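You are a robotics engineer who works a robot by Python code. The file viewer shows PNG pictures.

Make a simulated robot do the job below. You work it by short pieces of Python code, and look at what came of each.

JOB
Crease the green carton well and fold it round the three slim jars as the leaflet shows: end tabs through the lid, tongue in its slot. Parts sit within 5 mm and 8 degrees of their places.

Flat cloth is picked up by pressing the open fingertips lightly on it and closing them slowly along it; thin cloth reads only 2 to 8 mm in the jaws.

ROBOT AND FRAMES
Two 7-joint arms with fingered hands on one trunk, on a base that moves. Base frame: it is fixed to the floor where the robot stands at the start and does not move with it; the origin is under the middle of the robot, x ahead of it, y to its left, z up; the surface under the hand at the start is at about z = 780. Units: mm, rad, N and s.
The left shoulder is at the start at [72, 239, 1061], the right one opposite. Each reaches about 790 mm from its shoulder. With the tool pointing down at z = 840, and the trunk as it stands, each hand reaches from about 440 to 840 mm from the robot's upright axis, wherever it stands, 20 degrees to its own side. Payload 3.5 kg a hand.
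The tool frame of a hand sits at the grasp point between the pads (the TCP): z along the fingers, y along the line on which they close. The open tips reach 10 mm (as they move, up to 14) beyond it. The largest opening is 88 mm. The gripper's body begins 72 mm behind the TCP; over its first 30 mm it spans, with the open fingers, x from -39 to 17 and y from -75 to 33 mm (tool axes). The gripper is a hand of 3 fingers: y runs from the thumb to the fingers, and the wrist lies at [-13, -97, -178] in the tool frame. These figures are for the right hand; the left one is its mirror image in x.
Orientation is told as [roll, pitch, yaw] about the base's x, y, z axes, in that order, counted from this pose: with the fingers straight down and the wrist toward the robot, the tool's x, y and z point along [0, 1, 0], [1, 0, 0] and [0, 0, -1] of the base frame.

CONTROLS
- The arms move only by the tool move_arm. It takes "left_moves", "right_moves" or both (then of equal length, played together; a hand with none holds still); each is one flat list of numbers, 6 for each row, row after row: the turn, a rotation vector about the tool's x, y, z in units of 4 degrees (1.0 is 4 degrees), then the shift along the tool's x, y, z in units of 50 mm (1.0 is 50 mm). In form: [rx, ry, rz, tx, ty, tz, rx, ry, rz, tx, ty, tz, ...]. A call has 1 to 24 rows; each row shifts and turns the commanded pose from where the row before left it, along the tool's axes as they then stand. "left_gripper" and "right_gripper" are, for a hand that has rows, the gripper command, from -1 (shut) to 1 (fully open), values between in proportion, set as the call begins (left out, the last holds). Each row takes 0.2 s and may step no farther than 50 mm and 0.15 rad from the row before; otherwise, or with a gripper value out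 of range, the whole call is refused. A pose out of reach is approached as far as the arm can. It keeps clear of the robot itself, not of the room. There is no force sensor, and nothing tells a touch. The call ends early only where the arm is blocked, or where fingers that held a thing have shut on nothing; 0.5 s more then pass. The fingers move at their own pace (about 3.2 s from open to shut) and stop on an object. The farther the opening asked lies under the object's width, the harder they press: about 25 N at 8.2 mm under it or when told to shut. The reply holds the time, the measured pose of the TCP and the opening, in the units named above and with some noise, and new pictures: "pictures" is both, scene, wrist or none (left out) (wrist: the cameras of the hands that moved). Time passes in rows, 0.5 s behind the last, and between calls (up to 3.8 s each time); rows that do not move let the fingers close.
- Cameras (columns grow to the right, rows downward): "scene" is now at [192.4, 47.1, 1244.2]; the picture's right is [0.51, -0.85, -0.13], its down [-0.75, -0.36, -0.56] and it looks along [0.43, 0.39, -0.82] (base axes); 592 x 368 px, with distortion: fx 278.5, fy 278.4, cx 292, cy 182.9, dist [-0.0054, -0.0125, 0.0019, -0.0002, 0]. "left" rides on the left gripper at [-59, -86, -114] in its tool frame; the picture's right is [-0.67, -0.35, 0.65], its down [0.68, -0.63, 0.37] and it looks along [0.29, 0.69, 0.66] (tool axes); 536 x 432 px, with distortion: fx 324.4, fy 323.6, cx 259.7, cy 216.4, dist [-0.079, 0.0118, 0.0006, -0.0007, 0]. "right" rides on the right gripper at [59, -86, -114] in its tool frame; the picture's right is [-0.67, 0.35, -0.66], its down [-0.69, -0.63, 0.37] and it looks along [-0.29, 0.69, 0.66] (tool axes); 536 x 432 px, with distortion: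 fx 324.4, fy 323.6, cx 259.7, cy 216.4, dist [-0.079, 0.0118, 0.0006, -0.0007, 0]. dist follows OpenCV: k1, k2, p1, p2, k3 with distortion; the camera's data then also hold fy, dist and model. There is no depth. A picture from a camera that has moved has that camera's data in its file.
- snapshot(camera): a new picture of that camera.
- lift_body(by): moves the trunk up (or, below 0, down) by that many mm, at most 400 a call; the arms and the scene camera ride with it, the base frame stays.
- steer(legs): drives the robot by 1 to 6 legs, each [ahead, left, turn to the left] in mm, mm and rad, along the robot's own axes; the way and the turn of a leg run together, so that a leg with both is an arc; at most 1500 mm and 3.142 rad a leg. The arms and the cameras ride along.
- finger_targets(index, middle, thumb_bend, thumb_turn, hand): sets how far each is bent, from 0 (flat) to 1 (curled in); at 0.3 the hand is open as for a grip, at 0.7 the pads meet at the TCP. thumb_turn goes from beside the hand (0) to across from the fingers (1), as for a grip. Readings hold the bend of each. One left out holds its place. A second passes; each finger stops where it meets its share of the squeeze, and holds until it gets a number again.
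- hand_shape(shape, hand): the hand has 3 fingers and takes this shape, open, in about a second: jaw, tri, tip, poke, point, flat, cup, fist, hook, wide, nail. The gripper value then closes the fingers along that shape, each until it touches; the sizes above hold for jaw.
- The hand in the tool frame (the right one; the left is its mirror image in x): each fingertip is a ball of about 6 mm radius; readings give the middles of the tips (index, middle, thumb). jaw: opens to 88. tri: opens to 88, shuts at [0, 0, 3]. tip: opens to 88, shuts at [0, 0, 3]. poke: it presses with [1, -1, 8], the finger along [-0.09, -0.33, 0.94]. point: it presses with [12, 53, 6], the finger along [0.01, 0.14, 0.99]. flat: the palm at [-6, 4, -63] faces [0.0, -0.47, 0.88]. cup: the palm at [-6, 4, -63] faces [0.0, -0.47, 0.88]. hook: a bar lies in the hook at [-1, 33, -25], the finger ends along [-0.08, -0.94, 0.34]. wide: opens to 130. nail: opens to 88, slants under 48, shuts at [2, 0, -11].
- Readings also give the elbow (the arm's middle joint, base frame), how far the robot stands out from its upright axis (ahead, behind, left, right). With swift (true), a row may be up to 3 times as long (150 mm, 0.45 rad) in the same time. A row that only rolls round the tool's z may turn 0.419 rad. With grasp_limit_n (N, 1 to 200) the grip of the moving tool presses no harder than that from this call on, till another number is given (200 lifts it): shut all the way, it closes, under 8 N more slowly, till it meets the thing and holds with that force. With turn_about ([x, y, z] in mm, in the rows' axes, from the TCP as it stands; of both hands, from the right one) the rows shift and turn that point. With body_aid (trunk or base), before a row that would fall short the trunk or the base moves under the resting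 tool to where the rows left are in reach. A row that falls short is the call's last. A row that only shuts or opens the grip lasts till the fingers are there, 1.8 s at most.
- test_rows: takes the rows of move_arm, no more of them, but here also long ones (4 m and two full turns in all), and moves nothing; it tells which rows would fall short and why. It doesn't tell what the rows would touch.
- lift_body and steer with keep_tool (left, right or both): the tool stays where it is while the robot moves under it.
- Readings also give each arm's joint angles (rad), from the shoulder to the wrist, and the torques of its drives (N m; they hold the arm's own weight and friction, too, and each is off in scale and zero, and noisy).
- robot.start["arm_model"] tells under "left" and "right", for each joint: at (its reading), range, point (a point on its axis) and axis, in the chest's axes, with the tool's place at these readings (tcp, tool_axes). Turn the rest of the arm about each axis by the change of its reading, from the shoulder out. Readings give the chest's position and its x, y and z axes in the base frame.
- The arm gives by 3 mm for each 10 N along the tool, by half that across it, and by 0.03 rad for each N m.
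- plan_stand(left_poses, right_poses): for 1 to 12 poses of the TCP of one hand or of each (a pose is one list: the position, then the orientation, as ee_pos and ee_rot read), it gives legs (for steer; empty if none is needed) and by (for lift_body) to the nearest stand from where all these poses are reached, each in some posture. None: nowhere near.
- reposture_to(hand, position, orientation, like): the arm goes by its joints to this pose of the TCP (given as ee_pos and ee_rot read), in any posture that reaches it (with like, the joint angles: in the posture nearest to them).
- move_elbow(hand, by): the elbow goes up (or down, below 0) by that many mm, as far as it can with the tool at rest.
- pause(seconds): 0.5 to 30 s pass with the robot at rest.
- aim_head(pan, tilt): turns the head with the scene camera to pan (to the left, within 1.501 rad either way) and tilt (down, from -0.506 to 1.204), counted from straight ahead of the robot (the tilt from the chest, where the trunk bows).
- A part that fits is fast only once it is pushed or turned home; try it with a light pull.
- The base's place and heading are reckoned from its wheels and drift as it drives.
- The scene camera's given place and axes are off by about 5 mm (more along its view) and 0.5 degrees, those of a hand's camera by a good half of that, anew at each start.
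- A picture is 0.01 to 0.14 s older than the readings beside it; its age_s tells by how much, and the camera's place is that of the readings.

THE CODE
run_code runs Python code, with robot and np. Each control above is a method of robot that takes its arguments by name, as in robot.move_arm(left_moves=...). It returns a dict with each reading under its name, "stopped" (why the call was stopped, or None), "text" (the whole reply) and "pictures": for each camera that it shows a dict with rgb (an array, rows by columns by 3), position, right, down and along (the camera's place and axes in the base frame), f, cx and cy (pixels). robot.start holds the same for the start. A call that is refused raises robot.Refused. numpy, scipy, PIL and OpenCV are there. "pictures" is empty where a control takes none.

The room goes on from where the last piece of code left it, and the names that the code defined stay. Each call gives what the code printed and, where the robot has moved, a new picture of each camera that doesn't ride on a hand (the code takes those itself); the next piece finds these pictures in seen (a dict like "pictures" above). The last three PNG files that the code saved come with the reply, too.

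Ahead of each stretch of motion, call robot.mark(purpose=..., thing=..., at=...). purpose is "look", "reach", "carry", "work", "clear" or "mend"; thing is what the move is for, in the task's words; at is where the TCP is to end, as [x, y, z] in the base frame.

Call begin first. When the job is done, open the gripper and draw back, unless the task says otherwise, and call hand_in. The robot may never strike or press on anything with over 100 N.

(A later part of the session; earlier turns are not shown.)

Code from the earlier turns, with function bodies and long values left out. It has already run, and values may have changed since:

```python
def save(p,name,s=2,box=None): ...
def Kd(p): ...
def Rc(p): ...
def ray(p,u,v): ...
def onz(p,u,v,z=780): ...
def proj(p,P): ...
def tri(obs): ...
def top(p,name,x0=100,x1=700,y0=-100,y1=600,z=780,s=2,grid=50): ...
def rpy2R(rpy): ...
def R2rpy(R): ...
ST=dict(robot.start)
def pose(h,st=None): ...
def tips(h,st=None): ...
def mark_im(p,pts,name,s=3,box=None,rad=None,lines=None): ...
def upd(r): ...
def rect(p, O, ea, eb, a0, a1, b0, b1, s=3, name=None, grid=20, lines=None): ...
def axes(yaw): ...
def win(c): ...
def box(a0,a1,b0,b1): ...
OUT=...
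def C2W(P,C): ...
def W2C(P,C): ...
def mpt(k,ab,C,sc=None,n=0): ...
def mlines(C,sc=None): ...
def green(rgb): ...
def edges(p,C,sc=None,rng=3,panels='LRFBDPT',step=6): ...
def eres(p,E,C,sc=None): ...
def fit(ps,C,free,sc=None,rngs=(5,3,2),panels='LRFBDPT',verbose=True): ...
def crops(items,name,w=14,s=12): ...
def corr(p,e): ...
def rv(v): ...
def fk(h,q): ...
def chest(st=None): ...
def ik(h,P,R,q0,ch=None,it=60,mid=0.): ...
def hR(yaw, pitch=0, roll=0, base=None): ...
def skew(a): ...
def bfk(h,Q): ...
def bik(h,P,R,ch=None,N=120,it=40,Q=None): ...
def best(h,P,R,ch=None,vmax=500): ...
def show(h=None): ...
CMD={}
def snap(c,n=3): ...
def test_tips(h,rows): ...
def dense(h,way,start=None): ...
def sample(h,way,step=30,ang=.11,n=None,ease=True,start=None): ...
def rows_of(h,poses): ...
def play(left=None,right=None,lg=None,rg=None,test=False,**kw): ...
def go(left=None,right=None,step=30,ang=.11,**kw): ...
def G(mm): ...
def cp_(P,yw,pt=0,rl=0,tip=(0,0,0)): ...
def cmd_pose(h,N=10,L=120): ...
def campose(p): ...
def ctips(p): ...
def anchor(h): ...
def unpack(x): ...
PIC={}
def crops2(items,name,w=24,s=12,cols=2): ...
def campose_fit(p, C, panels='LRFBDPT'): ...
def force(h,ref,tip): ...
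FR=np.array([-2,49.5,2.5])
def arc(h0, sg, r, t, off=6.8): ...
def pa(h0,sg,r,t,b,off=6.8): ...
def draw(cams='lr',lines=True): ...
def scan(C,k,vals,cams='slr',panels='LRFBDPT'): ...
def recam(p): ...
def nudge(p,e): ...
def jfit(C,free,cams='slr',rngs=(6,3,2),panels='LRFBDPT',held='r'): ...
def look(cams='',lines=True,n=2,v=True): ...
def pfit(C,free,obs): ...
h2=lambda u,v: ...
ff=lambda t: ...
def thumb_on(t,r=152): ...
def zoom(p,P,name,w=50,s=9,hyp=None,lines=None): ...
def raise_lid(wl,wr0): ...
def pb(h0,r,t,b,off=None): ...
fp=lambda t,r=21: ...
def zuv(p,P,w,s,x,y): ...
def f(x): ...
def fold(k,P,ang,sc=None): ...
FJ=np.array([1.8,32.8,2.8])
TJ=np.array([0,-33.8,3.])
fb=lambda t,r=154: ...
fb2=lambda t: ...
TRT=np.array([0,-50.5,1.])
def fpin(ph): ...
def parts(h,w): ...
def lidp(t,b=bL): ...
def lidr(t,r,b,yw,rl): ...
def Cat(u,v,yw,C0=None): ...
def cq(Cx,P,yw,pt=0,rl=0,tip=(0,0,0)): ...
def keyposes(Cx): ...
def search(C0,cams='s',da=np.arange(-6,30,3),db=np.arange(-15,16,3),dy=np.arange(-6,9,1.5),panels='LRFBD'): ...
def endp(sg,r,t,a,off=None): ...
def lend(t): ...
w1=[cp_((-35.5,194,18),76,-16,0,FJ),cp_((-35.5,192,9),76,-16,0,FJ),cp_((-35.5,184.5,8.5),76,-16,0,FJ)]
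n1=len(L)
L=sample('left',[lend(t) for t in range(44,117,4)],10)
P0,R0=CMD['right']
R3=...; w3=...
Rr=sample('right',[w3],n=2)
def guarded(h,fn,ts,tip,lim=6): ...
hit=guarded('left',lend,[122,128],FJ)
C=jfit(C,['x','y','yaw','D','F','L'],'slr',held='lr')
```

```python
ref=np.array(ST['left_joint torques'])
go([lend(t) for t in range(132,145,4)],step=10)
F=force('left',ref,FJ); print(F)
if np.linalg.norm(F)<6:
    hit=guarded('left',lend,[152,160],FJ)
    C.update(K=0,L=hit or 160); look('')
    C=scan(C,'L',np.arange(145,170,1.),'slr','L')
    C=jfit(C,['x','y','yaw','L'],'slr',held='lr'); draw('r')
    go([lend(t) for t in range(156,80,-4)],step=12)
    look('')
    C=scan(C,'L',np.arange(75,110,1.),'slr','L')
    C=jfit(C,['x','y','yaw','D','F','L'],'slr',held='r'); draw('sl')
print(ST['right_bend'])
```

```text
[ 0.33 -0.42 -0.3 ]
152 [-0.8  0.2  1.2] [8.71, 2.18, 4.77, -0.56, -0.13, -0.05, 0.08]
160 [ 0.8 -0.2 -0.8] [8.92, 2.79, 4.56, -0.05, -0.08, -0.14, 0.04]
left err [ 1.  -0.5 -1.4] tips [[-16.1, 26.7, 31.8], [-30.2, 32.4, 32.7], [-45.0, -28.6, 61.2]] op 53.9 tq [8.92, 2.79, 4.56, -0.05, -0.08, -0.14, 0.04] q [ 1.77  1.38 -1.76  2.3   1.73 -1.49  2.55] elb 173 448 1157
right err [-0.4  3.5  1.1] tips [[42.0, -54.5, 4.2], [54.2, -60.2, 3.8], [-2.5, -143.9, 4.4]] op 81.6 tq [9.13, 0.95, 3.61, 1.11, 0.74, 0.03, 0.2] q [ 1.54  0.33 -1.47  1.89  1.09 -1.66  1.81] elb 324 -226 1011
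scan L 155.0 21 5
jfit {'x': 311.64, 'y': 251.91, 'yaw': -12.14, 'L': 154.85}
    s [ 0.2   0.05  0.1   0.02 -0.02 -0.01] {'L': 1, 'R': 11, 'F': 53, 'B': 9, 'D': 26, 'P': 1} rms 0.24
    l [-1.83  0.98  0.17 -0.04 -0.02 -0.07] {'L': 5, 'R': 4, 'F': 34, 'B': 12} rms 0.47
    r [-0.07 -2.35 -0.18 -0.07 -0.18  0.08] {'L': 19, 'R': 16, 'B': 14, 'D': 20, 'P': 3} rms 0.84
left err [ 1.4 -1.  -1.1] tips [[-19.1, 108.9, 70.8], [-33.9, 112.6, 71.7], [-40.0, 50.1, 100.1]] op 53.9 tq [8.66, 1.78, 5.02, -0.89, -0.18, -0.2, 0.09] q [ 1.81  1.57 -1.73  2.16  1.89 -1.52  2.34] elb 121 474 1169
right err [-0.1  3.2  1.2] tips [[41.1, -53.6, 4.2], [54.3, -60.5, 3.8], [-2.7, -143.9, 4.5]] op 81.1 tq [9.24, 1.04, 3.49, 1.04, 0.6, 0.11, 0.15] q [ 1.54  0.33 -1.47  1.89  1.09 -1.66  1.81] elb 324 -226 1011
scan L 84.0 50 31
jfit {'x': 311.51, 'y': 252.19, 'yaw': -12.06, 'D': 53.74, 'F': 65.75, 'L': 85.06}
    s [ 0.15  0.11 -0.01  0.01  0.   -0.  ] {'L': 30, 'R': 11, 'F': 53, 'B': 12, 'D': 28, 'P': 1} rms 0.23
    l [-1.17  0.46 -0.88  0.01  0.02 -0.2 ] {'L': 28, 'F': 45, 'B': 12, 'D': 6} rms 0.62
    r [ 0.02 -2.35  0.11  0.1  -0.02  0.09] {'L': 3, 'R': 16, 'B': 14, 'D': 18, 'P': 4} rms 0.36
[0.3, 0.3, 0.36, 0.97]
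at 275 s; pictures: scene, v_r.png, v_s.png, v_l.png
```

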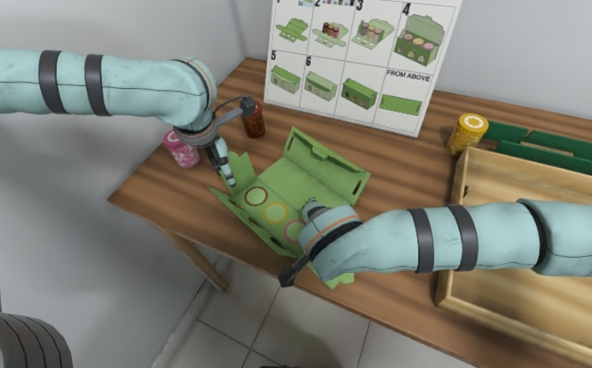

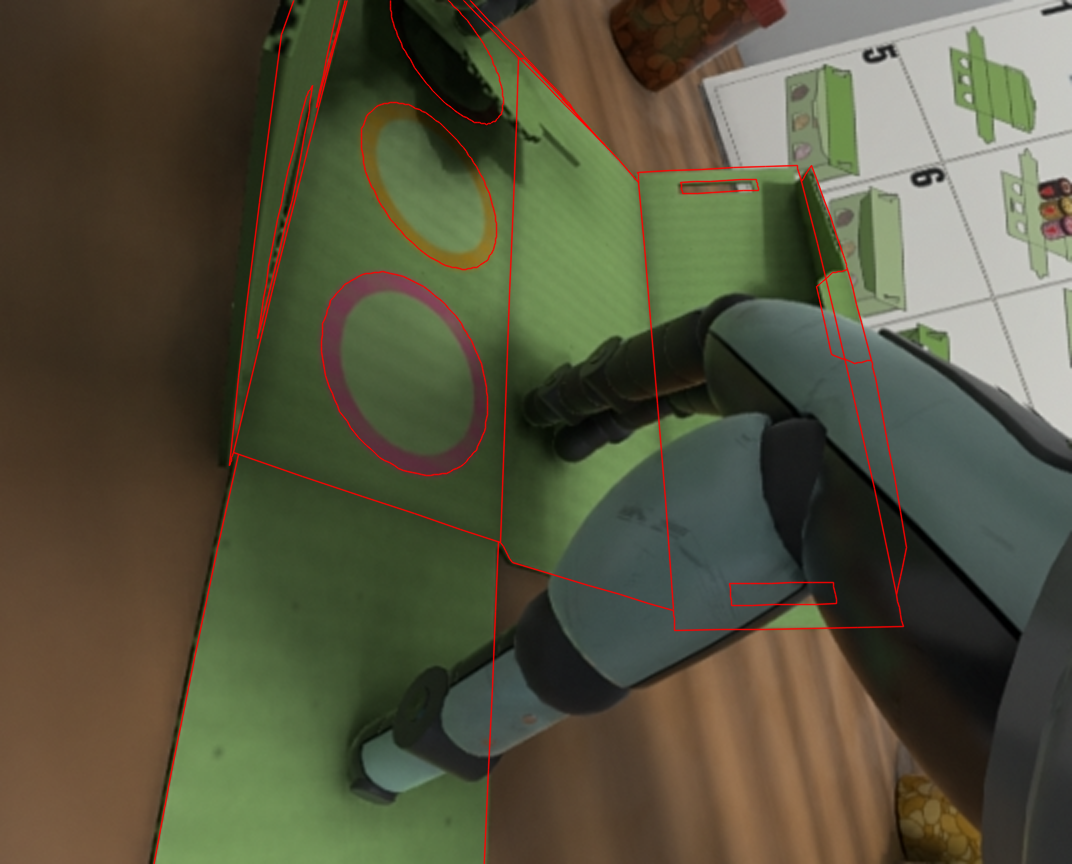

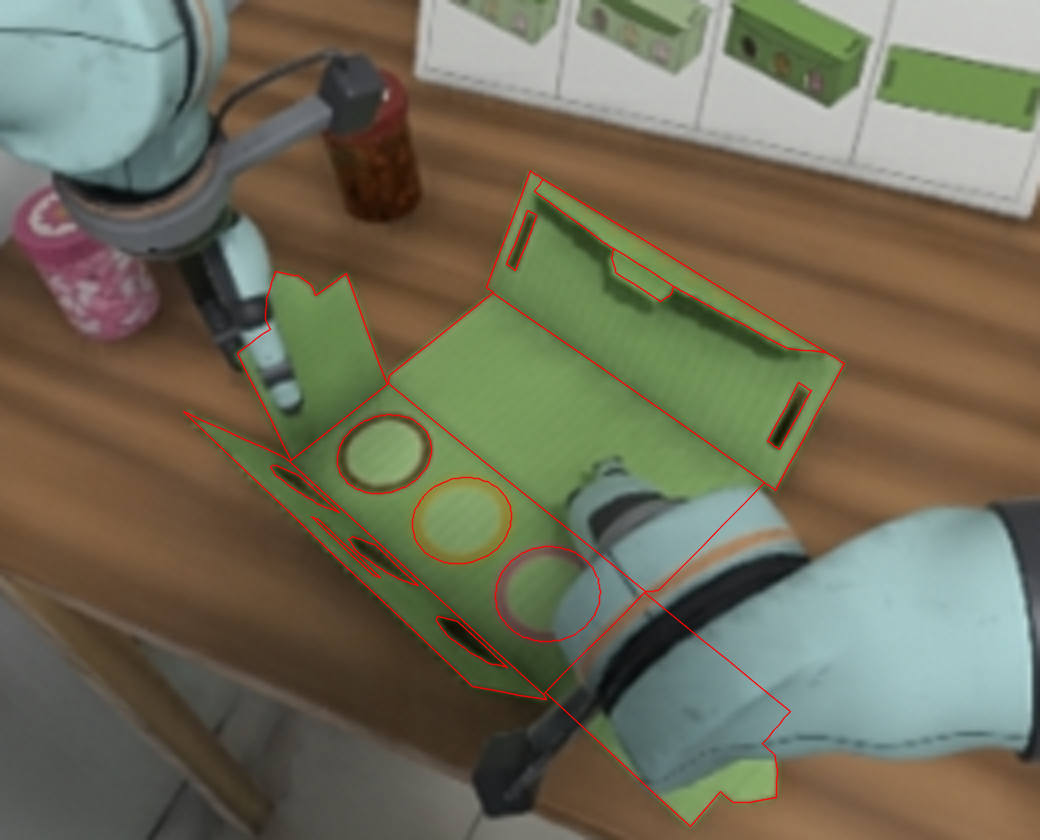

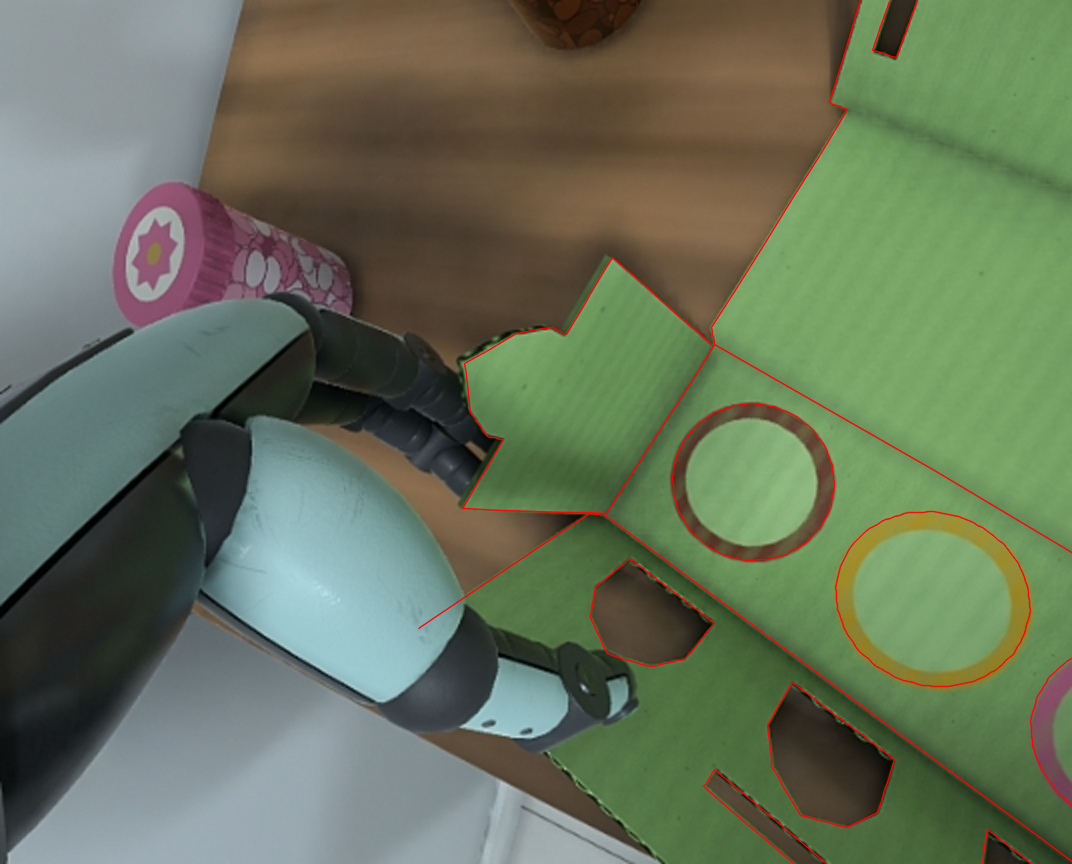

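```python
def lend2(t,r=74,off=None): return cp_(endp(1,r,t,-24,off),np.interp(t,[90,160],[76,68]),-24,0,FJ)
robot.mark(purpose='work',thing='left end of the green carton',at=lend2(70)[0].round().tolist())
go([lend2(t) for t in (78,70)],step=10)
look('')
C=scan(C,'L',np.arange(65,95,1.),'slr','L')
C=jfit(C,['x','y','yaw','D','F','L'],'slr',held='r'); draw('l')
```

```text
left err [ 2.5 -0.8  0.2] tips [[-14.3, 126.3, 66.3], [-29.0, 130.0, 67.2], [-35.2, 67.5, 95.6]] op 53.9 tq [8.57, 2.08, 5.28, -1.21, -0.11, -0.12, 0.02] q [ 1.78  1.57 -1.73  2.11  1.88 -1.49  2.27] elb 120 475 1170
right err [-0.3  3.2  1.3] tips [[41.1, -54.1, 4.0], [54.3, -60.8, 3.9], [-3.4, -144.5, 4.8]] op 79.9 tq [9.31, 1.37, 3.79, 1.04, 0.5, 0.07, 0.14] q [ 1.54  0.33 -1.47  1.89  1.09 -1.66  1.81] elb 324 -226 1011
scan L 81.0 49 28
jfit {'x': 311.87, 'y': 252.2, 'yaw': -12.1, 'D': 54.22, 'F': 65.96, 'L': 82.73}
    s [ 0.23  0.2  -0.03  0.   -0.01  0.  ] {'L': 29, 'R': 10, 'F': 52, 'B': 12, 'D': 29, 'P': 1} rms 0.26
    l [-1.5  -0.06 -1.99 -0.   -0.05 -0.13] {'L': 28, 'F': 31, 'B': 12, 'D': 9} rms 0.53
    r [-0.27 -1.83  0.5  -0.05 -0.08  0.01] {'L': 3, 'R': 16, 'B': 14, 'D': 18, 'P': 3} rms 0.35
at 277 s; pictures: scene, v_l.png
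```

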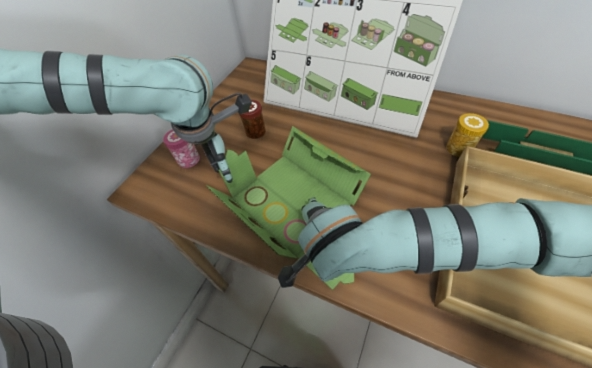

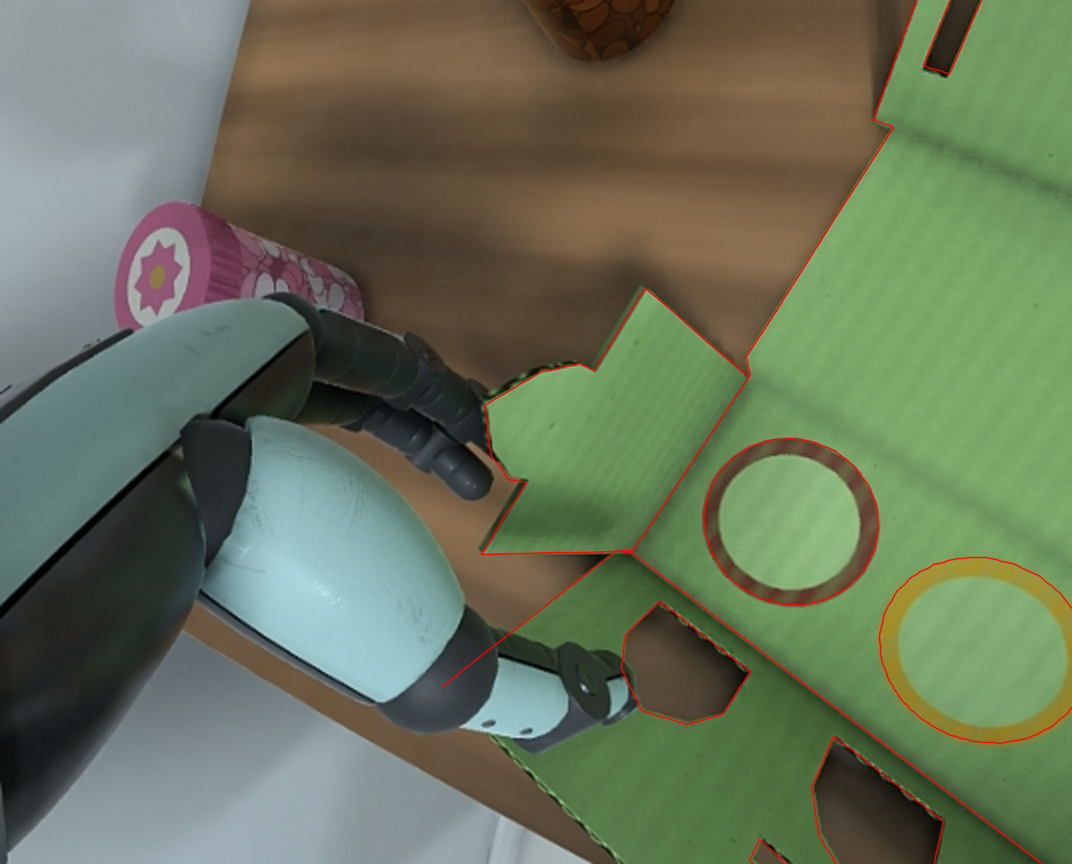

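```python
robot.mark(purpose='work',thing='left end of the green carton',at=lend2(166)[0].round().tolist())
go([lend2(t) for t in range(76,161,4)],step=14)
hit=guarded('left',lend2,[166],FJ)
if not hit: upd(robot.pause(seconds=12))
look('',v=False)
Cx=scan(C,'L',np.arange(160,178,1.),'r','L'); Cx=jfit(Cx,['L'],'r',held='r'); mark_im(PIC['r'],[],'v_r.png',2,lines=mlines(Cx))
go([lend2(t) for t in range(162,81,-4)],step=12)
look('')
C=scan(C,'L',np.arange(80,105,1.),'slr','L')
C=jfit(C,['x','y','yaw','D','F','L'],'slr',held='r'); draw('l')
```

```text
166 [-0.1 -0.  -0.5] [9.05, 3.26, 4.81, -0.23, -0.15, -0.1, 0.06]
scan L 169.0 3 0
jfit {'L': 152.47}
    r [-0.14 -0.13 -1.06  0.08  0.02  0.07] {'L': 1, 'R': 16, 'B': 14, 'D': 19, 'P': 4} rms 0.42
left err [ 1.  -1.2 -0.5] tips [[-15.8, 111.2, 70.8], [-30.6, 114.9, 71.7], [-36.7, 52.4, 100.2]] op 53.7 tq [8.78, 2.78, 5.22, -0.77, -0.16, -0.21, 0.1] q [ 1.78  1.56 -1.7   2.14  1.89 -1.53  2.33] elb 124 471 1166
right err [-0.5  1.5  3.6] tips [[41.3, -55.7, 5.9], [53.4, -61.7, 7.5], [-2.5, -140.9, 7.7]] op 78.0 tq [9.31, 1.32, 3.94, 0.89, 0.35, 0.15, 0.13] q [ 1.54  0.33 -1.47  1.88  1.1  -1.66  1.8 ] elb 323 -228 1012
scan L 101.0 39 24
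jfit {'x': 311.27, 'y': 251.83, 'yaw': -12.04, 'D': 53.86, 'F': 65.58, 'L': 100.69}
    s [ 0.08  0.02 -0.02  0.    0.   -0.01] {'L': 25, 'R': 12, 'F': 53, 'B': 13, 'D': 28, 'P': 1} rms 0.22
    l [-0.77  0.69 -0.64  0.02  0.   -0.04] {'L': 8, 'F': 39, 'B': 12, 'D': 9} rms 0.71
    r [ 0.19 -0.89 -1.52  0.05  0.1   0.04] {'L': 5, 'R': 15, 'B': 14, 'D': 19, 'P': 4} rms 0.41
at 296 s; pictures: scene, v_r.png, v_l.png
```

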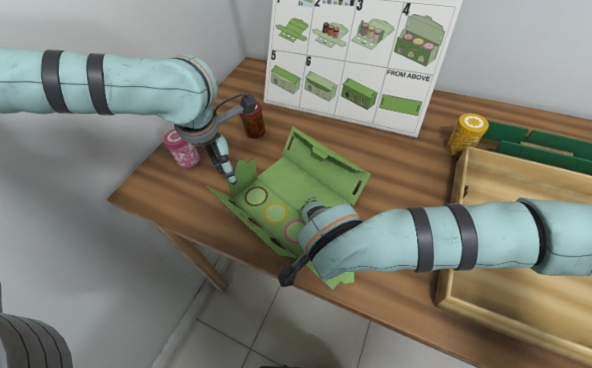

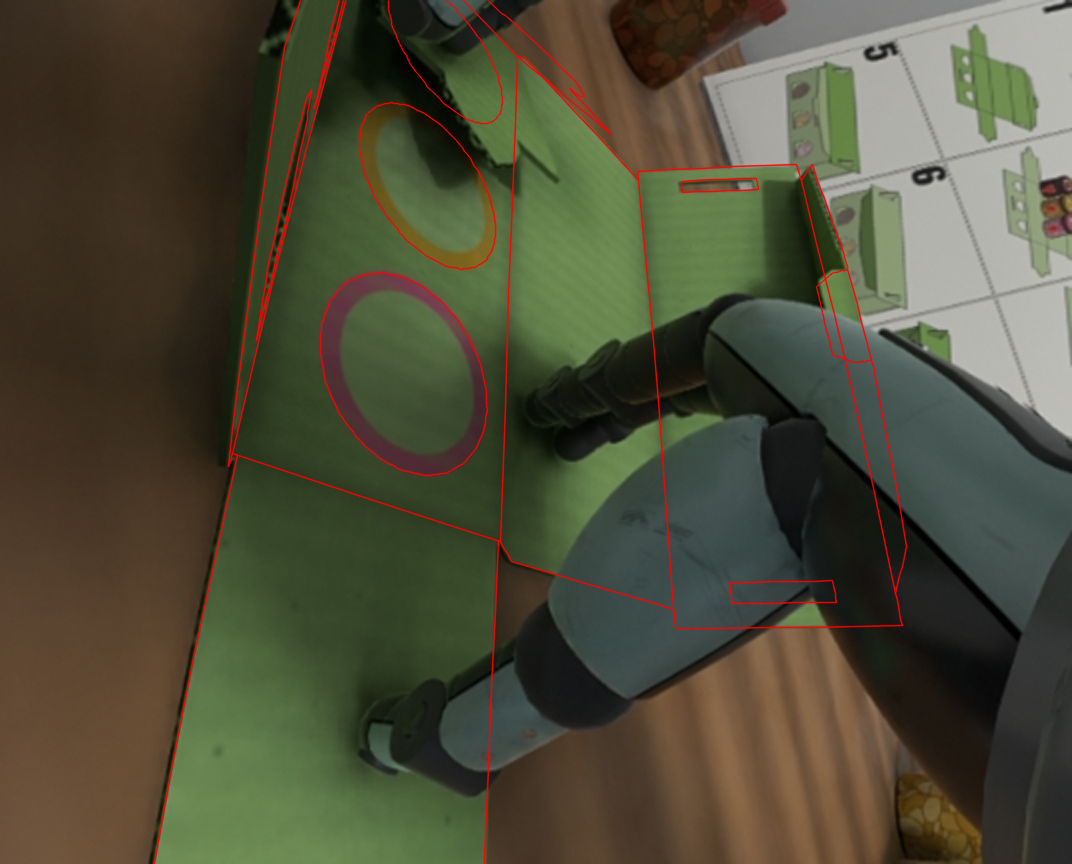

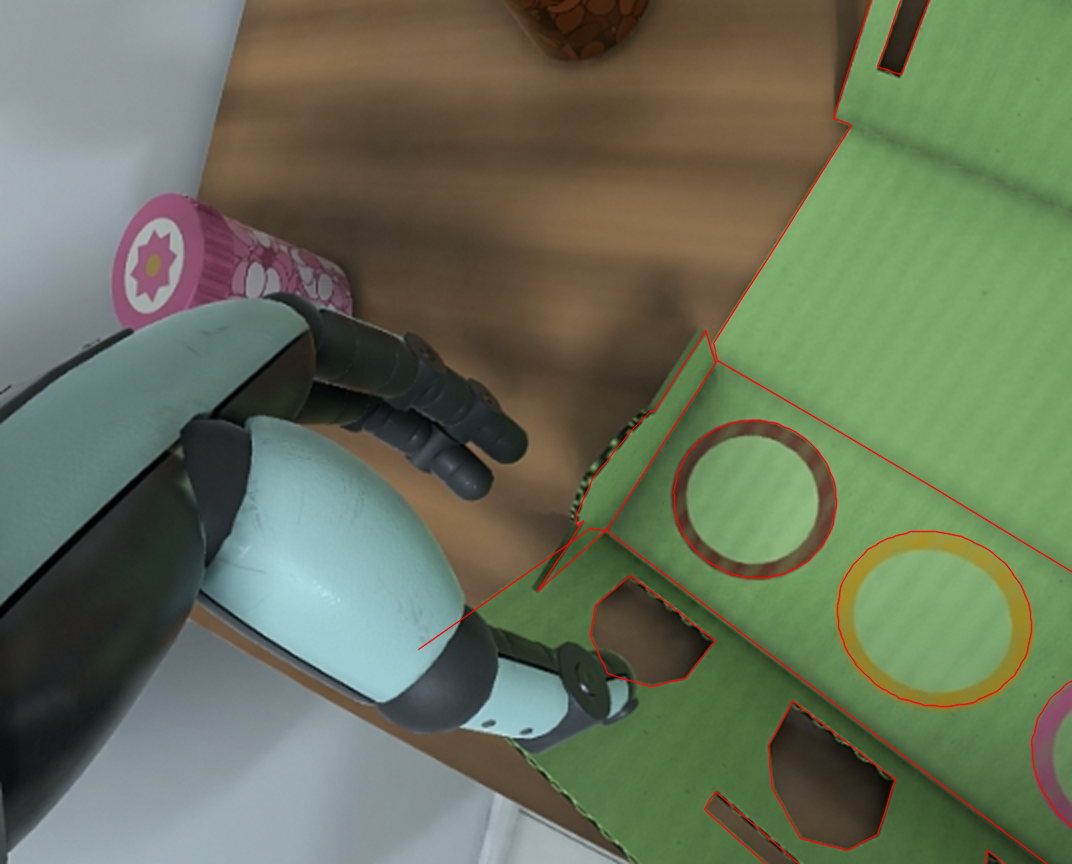

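```python
for s in (5,15,25):
    upd(robot.pause(seconds=s)); look('',v=False)
    C=jfit(C,['x','y','yaw','D','F','L'],'sl',held='r')
print(ST['right_bend'],ST['right_fingertips'])
```

```text
jfit {'x': 311.12, 'y': 251.54, 'yaw': -12.02, 'D': 53.84, 'F': 65.62, 'L': 100.6}
    s [ 0.12 -0.06 -0.03 -0.01  0.   -0.01] {'L': 26, 'R': 13, 'F': 51, 'B': 13, 'D': 26, 'P': 3} rms 0.27
    l [-0.83  0.33 -0.74  0.03  0.02 -0.02] {'L': 8, 'F': 39, 'B': 12, 'D': 9} rms 0.73
jfit {'x': 311.39, 'y': 251.73, 'yaw': -12.11, 'D': 53.59, 'F': 65.61, 'L': 100.59}
    s [ 0.12 -0.07 -0.03 -0.01 -0.   -0.01] {'L': 25, 'R': 13, 'F': 53, 'B': 13, 'D': 27, 'P': 2} rms 0.31
    l [-0.82  0.41 -0.72  0.02  0.02 -0.01] {'L': 8, 'F': 41, 'B': 12, 'D': 9} rms 0.74
jfit {'x': 311.19, 'y': 251.46, 'yaw': -12.1, 'D': 53.84, 'F': 65.55, 'L': 100.5}
    s [ 0.13 -0.05  0.   -0.01 -0.   -0.01] {'L': 25, 'R': 12, 'F': 51, 'B': 12, 'D': 26, 'P': 2} rms 0.25
    l [-0.88  0.31 -0.6   0.02  0.01 -0.02] {'L': 8, 'F': 38, 'B': 12, 'D': 9} rms 0.68
[0.3, 0.3, 0.38, 0.97] [[4.9, 50.0, 2.5], [-8.9, 50.1, 2.6], [1.1, -44.9, 1.0]]
at 347 s; pictures: scene
```

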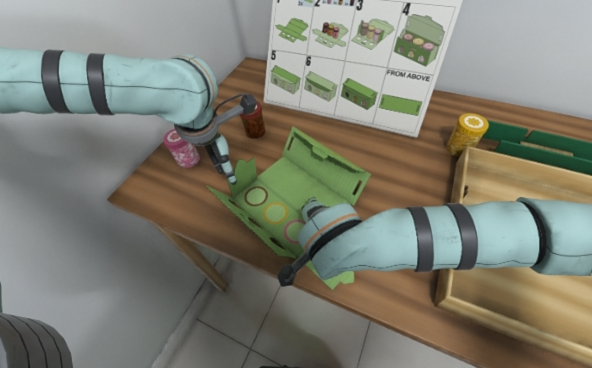

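```python
def lopen(t,r=76): return cp_(endp(1,r,t,-27,-6.8),76,-20,0,TJ)
print(ST['left_fingertips'],W2C(lopen(76)[0]+lopen(76)[1]@FJ,C))
w=[lopen(112,84),lopen(106,77)]+[lopen(t) for t in range(100,75,-4)]
robot.mark(purpose='work',thing='left end of the green carton',at=w[-1][0].round().tolist())
go(w,step=12)
look('',v=False); Cx=scan(C,'L',np.arange(65,90,1.),'sl','L'); Cx=jfit(Cx,['L'],'sl',held='r')
go([lopen(t) for t in range(80,105,4)],step=12)
look('')
C=scan(C,'L',np.arange(80,105,1.),'sl','L')
C=jfit(C,['x','y','yaw','D','F','L'],'sl',held='r'); draw('l')
```

```text
[[-5.4, 33.4, 3.4], [9.8, 33.0, 2.6], [0.4, -35.3, 2.0]] [-13.59 169.11  52.8 ]
scan L 75.0 45 36
jfit {'L': 77.02}
    s [ 0.05 -0.05  0.01 -0.01  0.01  0.01] {'L': 31, 'R': 12, 'F': 51, 'B': 12, 'D': 28, 'P': 2} rms 0.25
    l [-0.93 -0.87 -0.75 -0.01 -0.    0.06] {'L': 23, 'F': 17, 'B': 12, 'D': 4} rms 0.35
left err [1.1 1.2 0.2] tips [[-5.3, 132.2, 49.0], [-20.1, 135.8, 49.9], [-26.7, 71.4, 73.6]] op 53.7 tq [9.34, 3.23, 5.41, -1.03, -0.1, -0.17, 0.03] q [ 1.75  1.51 -1.75  2.1   1.76 -1.49  2.36] elb 138 468 1156
right err [-0.   1.9  2.3] tips [[42.3, -54.5, 4.5], [54.3, -61.1, 6.4], [-0.8, -139.1, 5.9]] op 77.7 tq [9.26, 0.34, 3.72, 1.79, 0.36, 0.28, 0.24] q [ 1.54  0.33 -1.47  1.88  1.11 -1.66  1.8 ] elb 326 -226 1013
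scan L 88.0 34 24
jfit {'x': 310.35, 'y': 252.13, 'yaw': -11.91, 'D': 50.82, 'F': 66.22, 'L': 90.42}
    s [ 0.17  0.03 -0.07  0.01 -0.   -0.01] {'L': 26, 'R': 12, 'F': 52, 'B': 12, 'D': 28, 'P': 2} rms 0.31
    l [-1.38 -0.17 -0.02 -0.03  0.24  0.17] {'L': 17, 'F': 19, 'B': 12, 'D': 9} rms 0.52
at 353 s; pictures: scene, v_l.png
```

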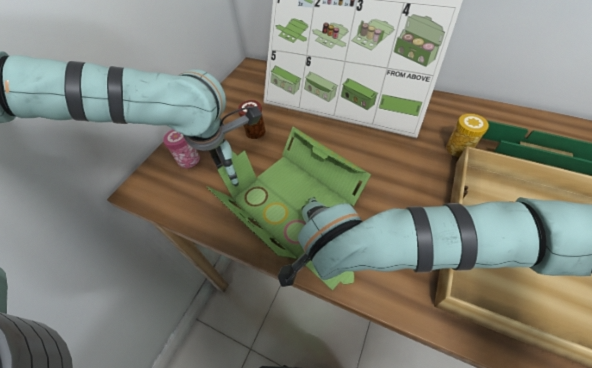

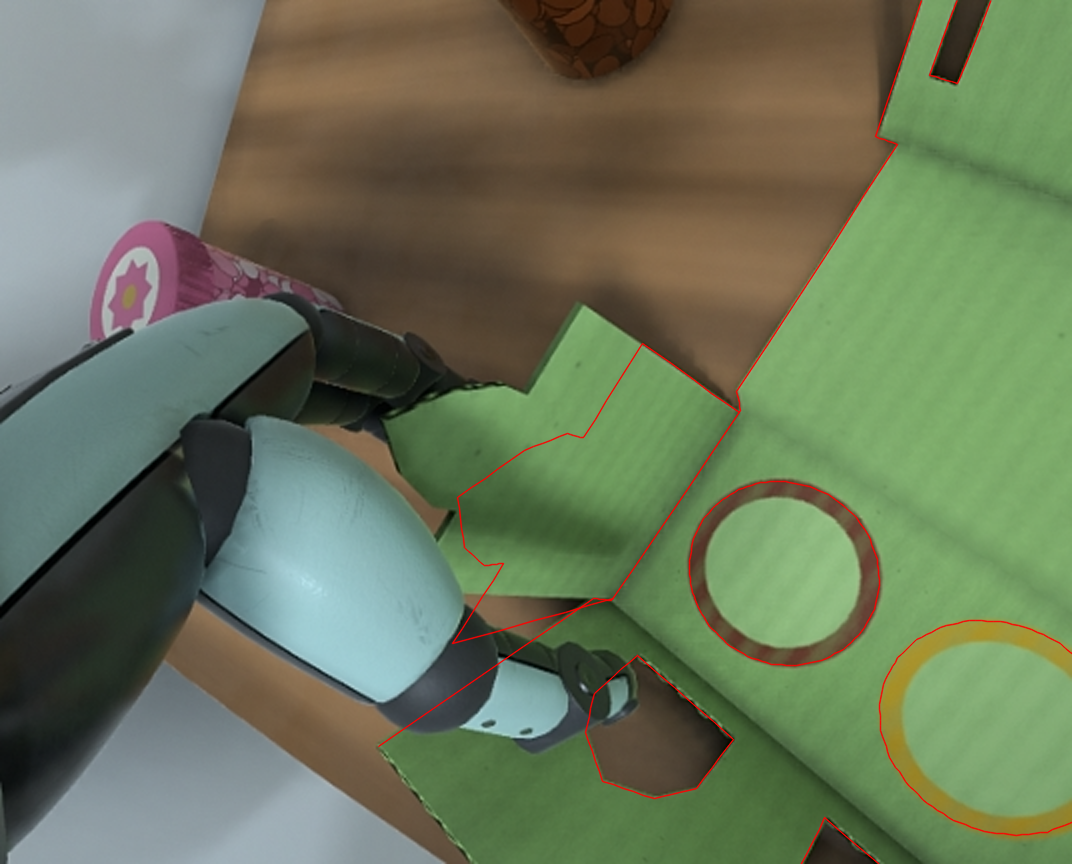

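```python
C=scan(dict(C,D=53.8),'L',np.arange(70,86,1.),'sl','L')
C=jfit(C,['x','y','yaw','D','F','L'],'sl',held='r'); draw('l')
```

```text
scan L 79.0 51 40
jfit {'x': 311.38, 'y': 251.92, 'yaw': -12.18, 'D': 54.14, 'F': 65.52, 'L': 80.45}
    s [ 0.13  0.09 -0.01  0.01  0.   -0.  ] {'L': 28, 'R': 12, 'F': 53, 'B': 12, 'D': 26, 'P': 4} rms 0.21
    l [-0.9  -0.55 -0.4  -0.    0.12  0.05] {'L': 26, 'F': 20, 'B': 12, 'D': 9} rms 0.58
at 353 s; pictures: v_l.png
```

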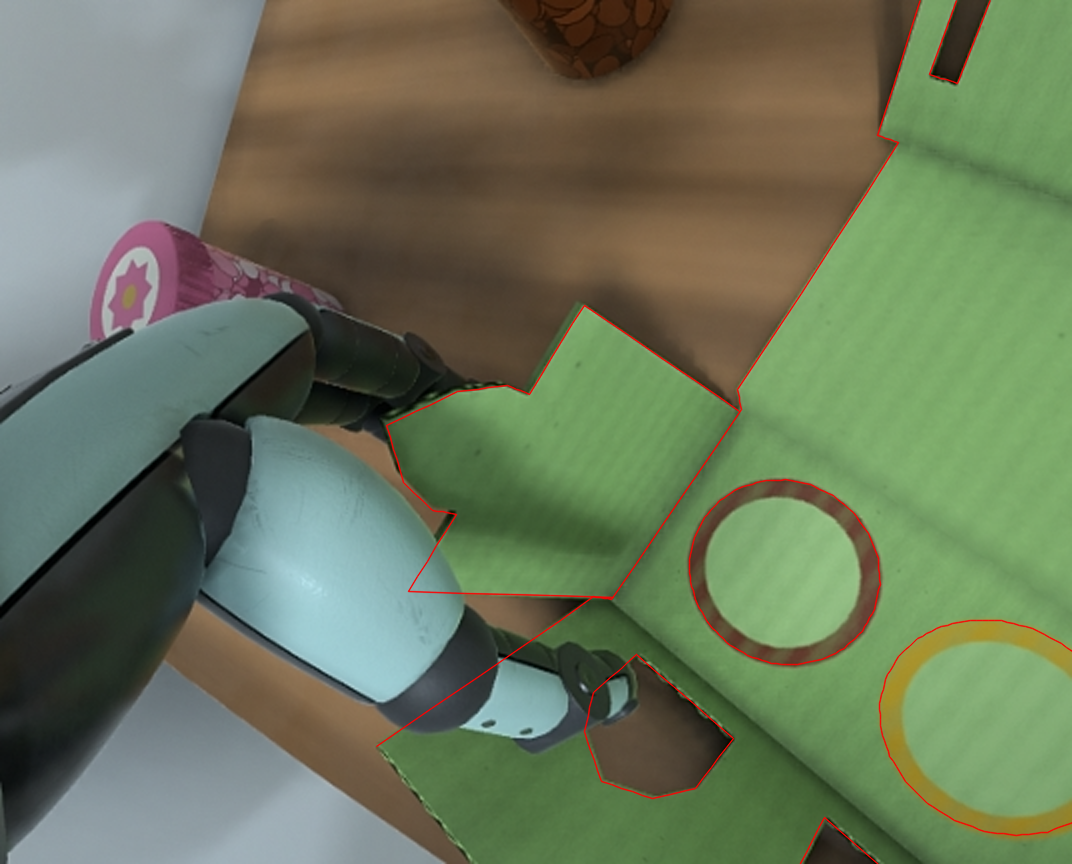

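```python
robot.mark(purpose='work',thing='left end of the green carton',at=lend2(90.3)[0].round().tolist())
L=sample('left',[lend2(76,66),lend2(80,74)],12); L+=sample('left',[lend2(90.3)],4,start=lend2(80))
play(L)
look('',v=False); Cx=scan(C,'L',np.arange(85,97,1.),'sl','L'); Cx=jfit(Cx,['x','y','yaw','L'],'sl',held='r')
go([lend2(84,76)],step=6)
look('')
C=scan(C,'L',np.arange(78,97,1.),'sl','L')
C=jfit(C,['x','y','yaw','D','F','L'],'sl',held='r'); draw('l')
```

```text
scan L 90.0 45 32
jfit {'x': 311.39, 'y': 251.62, 'yaw': -12.16, 'L': 91.52}
    s [ 0.14 -0.01 -0.   -0.01 -0.   -0.  ] {'L': 31, 'R': 12, 'F': 53, 'B': 12, 'D': 29, 'P': 1} rms 0.21
    l [-1.05  0.08 -0.34 -0.03  0.17 -0.05] {'L': 24, 'F': 47, 'B': 12, 'D': 7} rms 0.62
left err [ 1.1 -2.2 -0.4] tips [[-15.8, 107.9, 73.6], [-30.6, 111.6, 74.5], [-36.5, 49.1, 102.9]] op 53.7 tq [8.9, 2.16, 5.16, -0.79, -0.14, -0.18, 0.08] q [ 1.81  1.56 -1.72  2.15  1.9  -1.54  2.35] elb 127 470 1170
right err [-0.1  1.9  2.3] tips [[42.2, -54.8, 4.4], [54.2, -61.4, 6.3], [-0.8, -139.5, 5.8]] op 77.5 tq [9.34, 0.81, 3.18, 1.44, 0.4, 0.12, 0.16] q [ 1.54  0.33 -1.47  1.88  1.11 -1.66  1.8 ] elb 326 -226 1013
scan L 91.0 45 26
jfit {'x': 311.26, 'y': 251.74, 'yaw': -12.15, 'D': 53.49, 'F': 65.65, 'L': 91.6}
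    s [ 0.18 -0.    0.06 -0.    0.   -0.  ] {'L': 30, 'R': 12, 'F': 52, 'B': 13, 'D': 26, 'P': 2} rms 0.25
    l [-1.72  0.02 -0.24  0.03  0.09 -0.05] {'L': 24, 'F': 46, 'B': 12, 'D': 9} rms 0.74
at 358 s; pictures: scene, v_l.png
```

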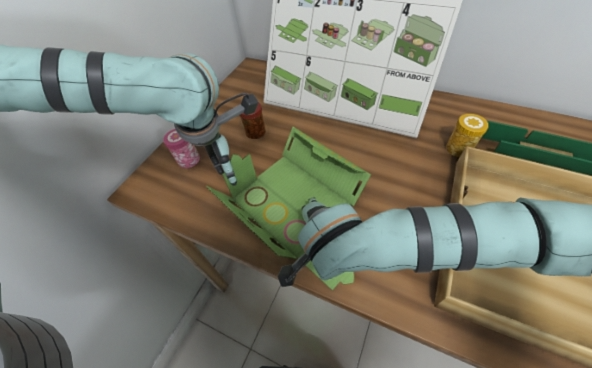

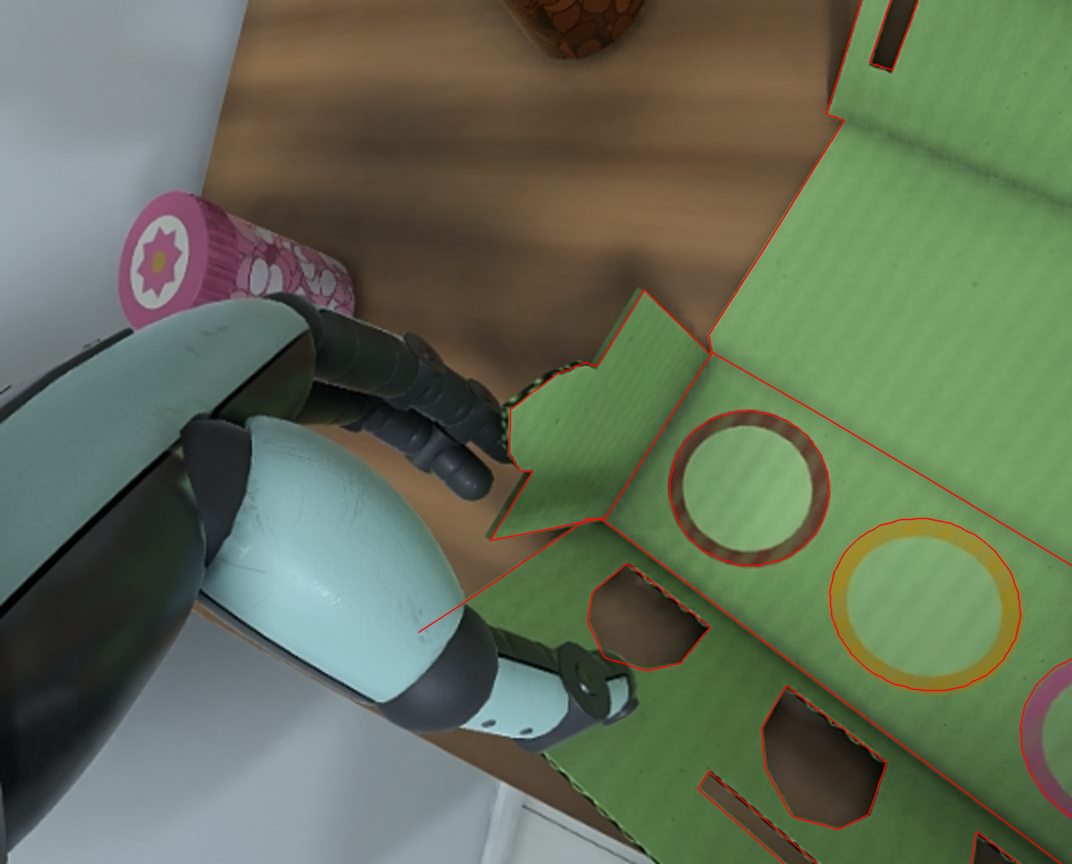

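```python
def dirv(t): t=np.radians(t); return np.array([np.cos(t),np.sin(t)])
def chain(B,D,P,T):
    H=np.array([32.5,0]); L=H+87.2*dirv(B); E=L+75.6*dirv(B+D); Q=E+28*dirv(B+D+P); return L,E,Q,Q+12.1*dirv(B+D+P+T)
for P_ in (97,90,85,80,75):
    for D_ in np.arange(55,80,.25):
        t=chain(90,D_,P_,90)[3]
        if t[1]<88: print(P_,D_,t.round(1)); break
w=[cp_((-30,57,108),76,-24,0,TJ),cp_((35,58,112),72,-20,0,TJ),cp_((92,54,98),42,2,0,TJ),cp_((120,50,76),16,17,0,TJ),cp_((128,50,68),10,20,0,TJ)]
for x in w: print(W2C(x[0]+x[1]@FJ,C).round(),parts('left',x))
if go(w,step=22,test=True):
    robot.mark(purpose='reach',thing='flap of the green carton',at=w[-1][0].round().tolist())
    go(w,step=22); look('')
    C=jfit(dict(C,T=90),['x','y','yaw','D','F','L','P','T'],'slr',held='r'); draw('slr')
```

```text
97 65.75 [-33.2  87.9]
90 65.75 [-36.9  87.8]
85 65.75 [-39.6  87.9]
80 66.0 [-42.2  88. ]
75 66.5 [-44.8  87.9]
[-17. 117.  81.] {'wrist': array([-39.,  76., 299.]), 'cam': array([ 27.,  43., 236.]), 'palm': array([-28., 107., 185.]), 'knuck': array([ -8., 152., 145.]), 'ring': array([-36.,  86., 258.])}
[ 53. 118.  89.] {'wrist': array([ 23.,  64., 304.]), 'cam': array([ 88.,  31., 240.]), 'palm': array([ 39., 103., 192.]), 'knuck': array([ 62., 148., 155.]), 'ring': array([ 28.,  78., 263.])}
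[140. 100. 101.] {'wrist': array([ 32.,  17., 277.]), 'cam': array([ 90., -27., 213.]), 'palm': array([ 93.,  69., 188.]), 'knuck': array([144., 103., 174.]), 'ring': array([ 53.,  36., 245.])}
[181.  69.  96.] {'wrist': array([  7.,  31., 231.]), 'cam': array([ 55., -30., 173.]), 'palm': array([105.,  56., 166.]), 'knuck': array([167.,  65., 167.]), 'ring': array([ 42.,  41., 207.])}
[189.  63.  91.] {'wrist': array([  6.,  42., 216.]), 'cam': array([ 51., -24., 160.]), 'palm': array([109.,  57., 157.]), 'knuck': array([171.,  60., 162.]), 'ring': array([ 42.,  48., 195.])}
17 rows: ['every row is in reach']
left err [-1.8 -0.9 -0.3] tips [[189.4, 54.6, 90.3], [186.2, 69.5, 91.0], [124.4, 49.3, 68.1]] op 53.7 tq [10.75, 4.24, 5.99, -0.51, -0.32, -0.06, 0.1] q [ 1.54  1.28 -1.56  1.98  0.61 -0.85  1.73] elb 189 445 1111
right err [-0.1  1.9  2.2] tips [[42.3, -54.6, 4.3], [54.3, -61.2, 6.2], [-0.7, -139.3, 5.7]] op 77.9 tq [9.61, 0.94, 3.86, 0.35, 0.44, 0.14, 0.16] q [ 1.54  0.33 -1.47  1.88  1.1  -1.66  1.8 ] elb 326 -226 1013
jfit {'x': 311.55, 'y': 252.05, 'yaw': -12.23, 'D': 53.61, 'F': 65.4, 'L': 91.92, 'P': 95.88, 'T': 90.0}
    s [ 0.25  0.11  0.06  0.   -0.01 -0.  ] {'L': 32, 'R': 12, 'F': 52, 'B': 13, 'D': 16, 'P': 4} rms 0.20
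    l [-3.81  0.17 -2.66  0.15  0.06 -0.08] {'D': 10, 'P': 11} rms 0.60
    r [-0.13 -1.   -0.7  -0.02 -0.13  0.05] {'L': 4, 'R': 15, 'F': 3, 'B': 14, 'D': 20, 'P': 3} rms 0.45
at 364 s; pictures: scene, v_s.png, v_l.png, v_r.png
```

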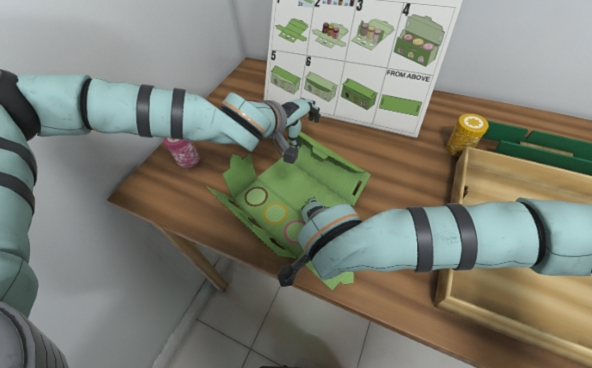

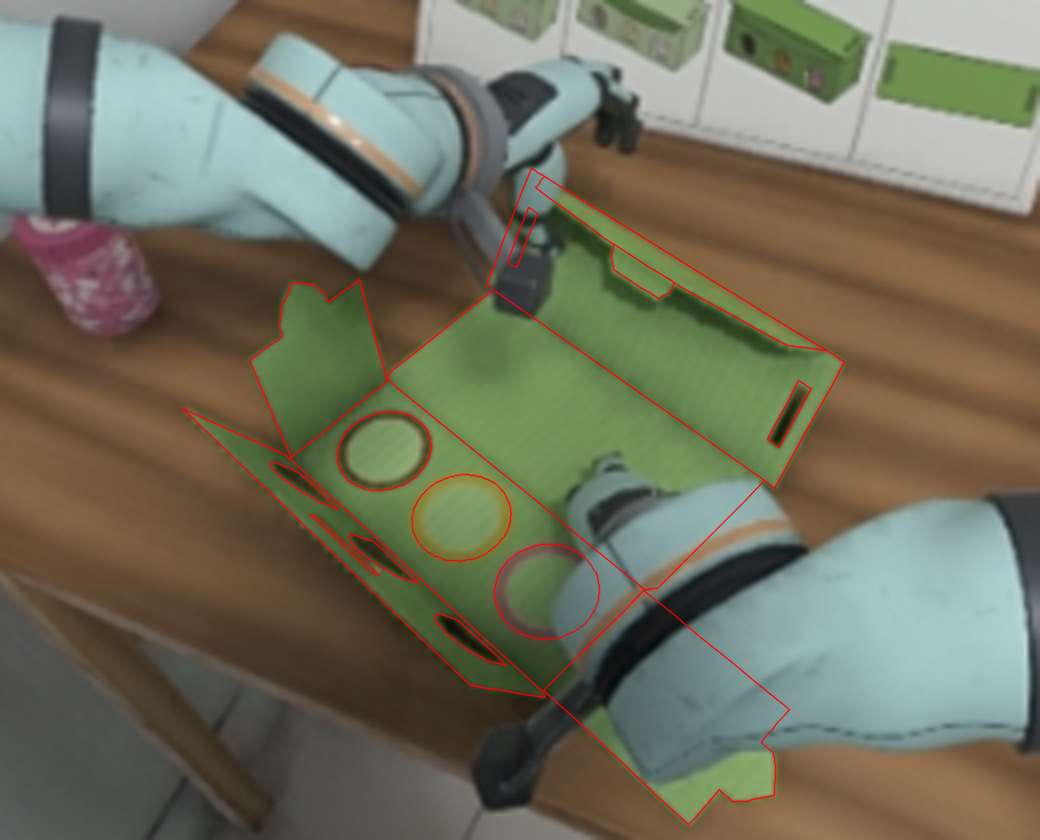

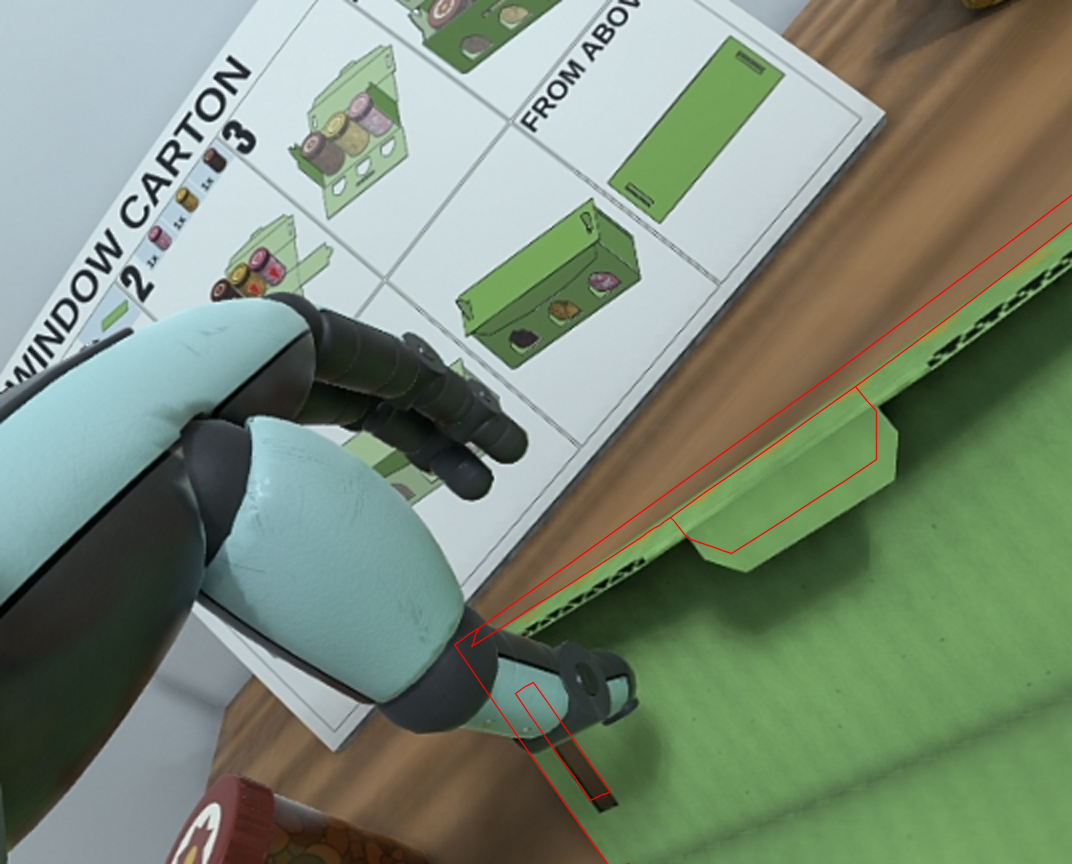

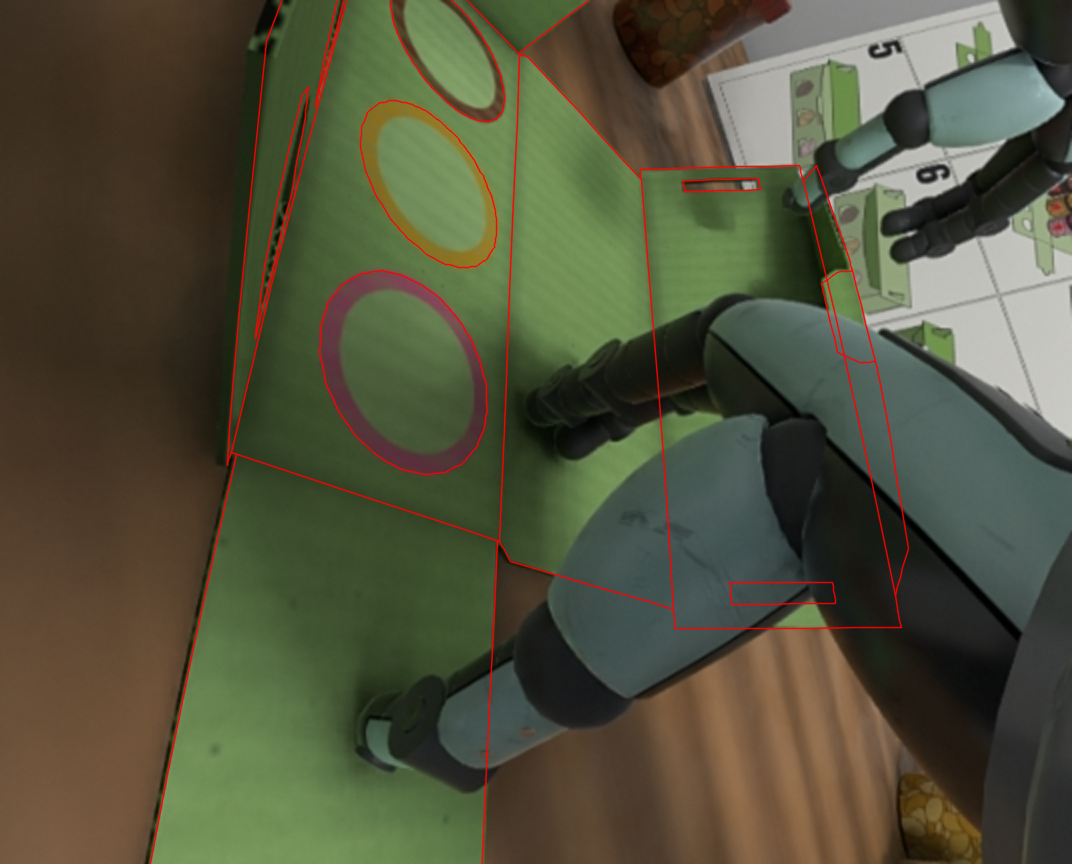

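```python
def olines(C,ks='DPT',n=-1.6): return [mpt(k,L,C,None,n) for k in ks for L in OUT[k]]
PIC['l']=recam(PIC['l']['base']) if False else PIC['l']['base']
Pt=mpt('T',(232,0),C)[0]
zoom(PIC['l'],Pt,'z_l.png',130,4,lines=olines(C))
zoom(PIC['r'],Pt,'z_r.png',70,7,lines=olines(C))
zoom(PIC['s'],Pt,'z_s.png',50,10,lines=olines(C));
print(proj(PIC['l'],Pt),proj(PIC['r'],Pt),proj(PIC['s'],Pt))
```

```text
[[390.62 241.96]] [[428.53 156.96]] [[320.15 150.17]]
at 364 s; pictures: z_l.png, z_r.png, z_s.png
```

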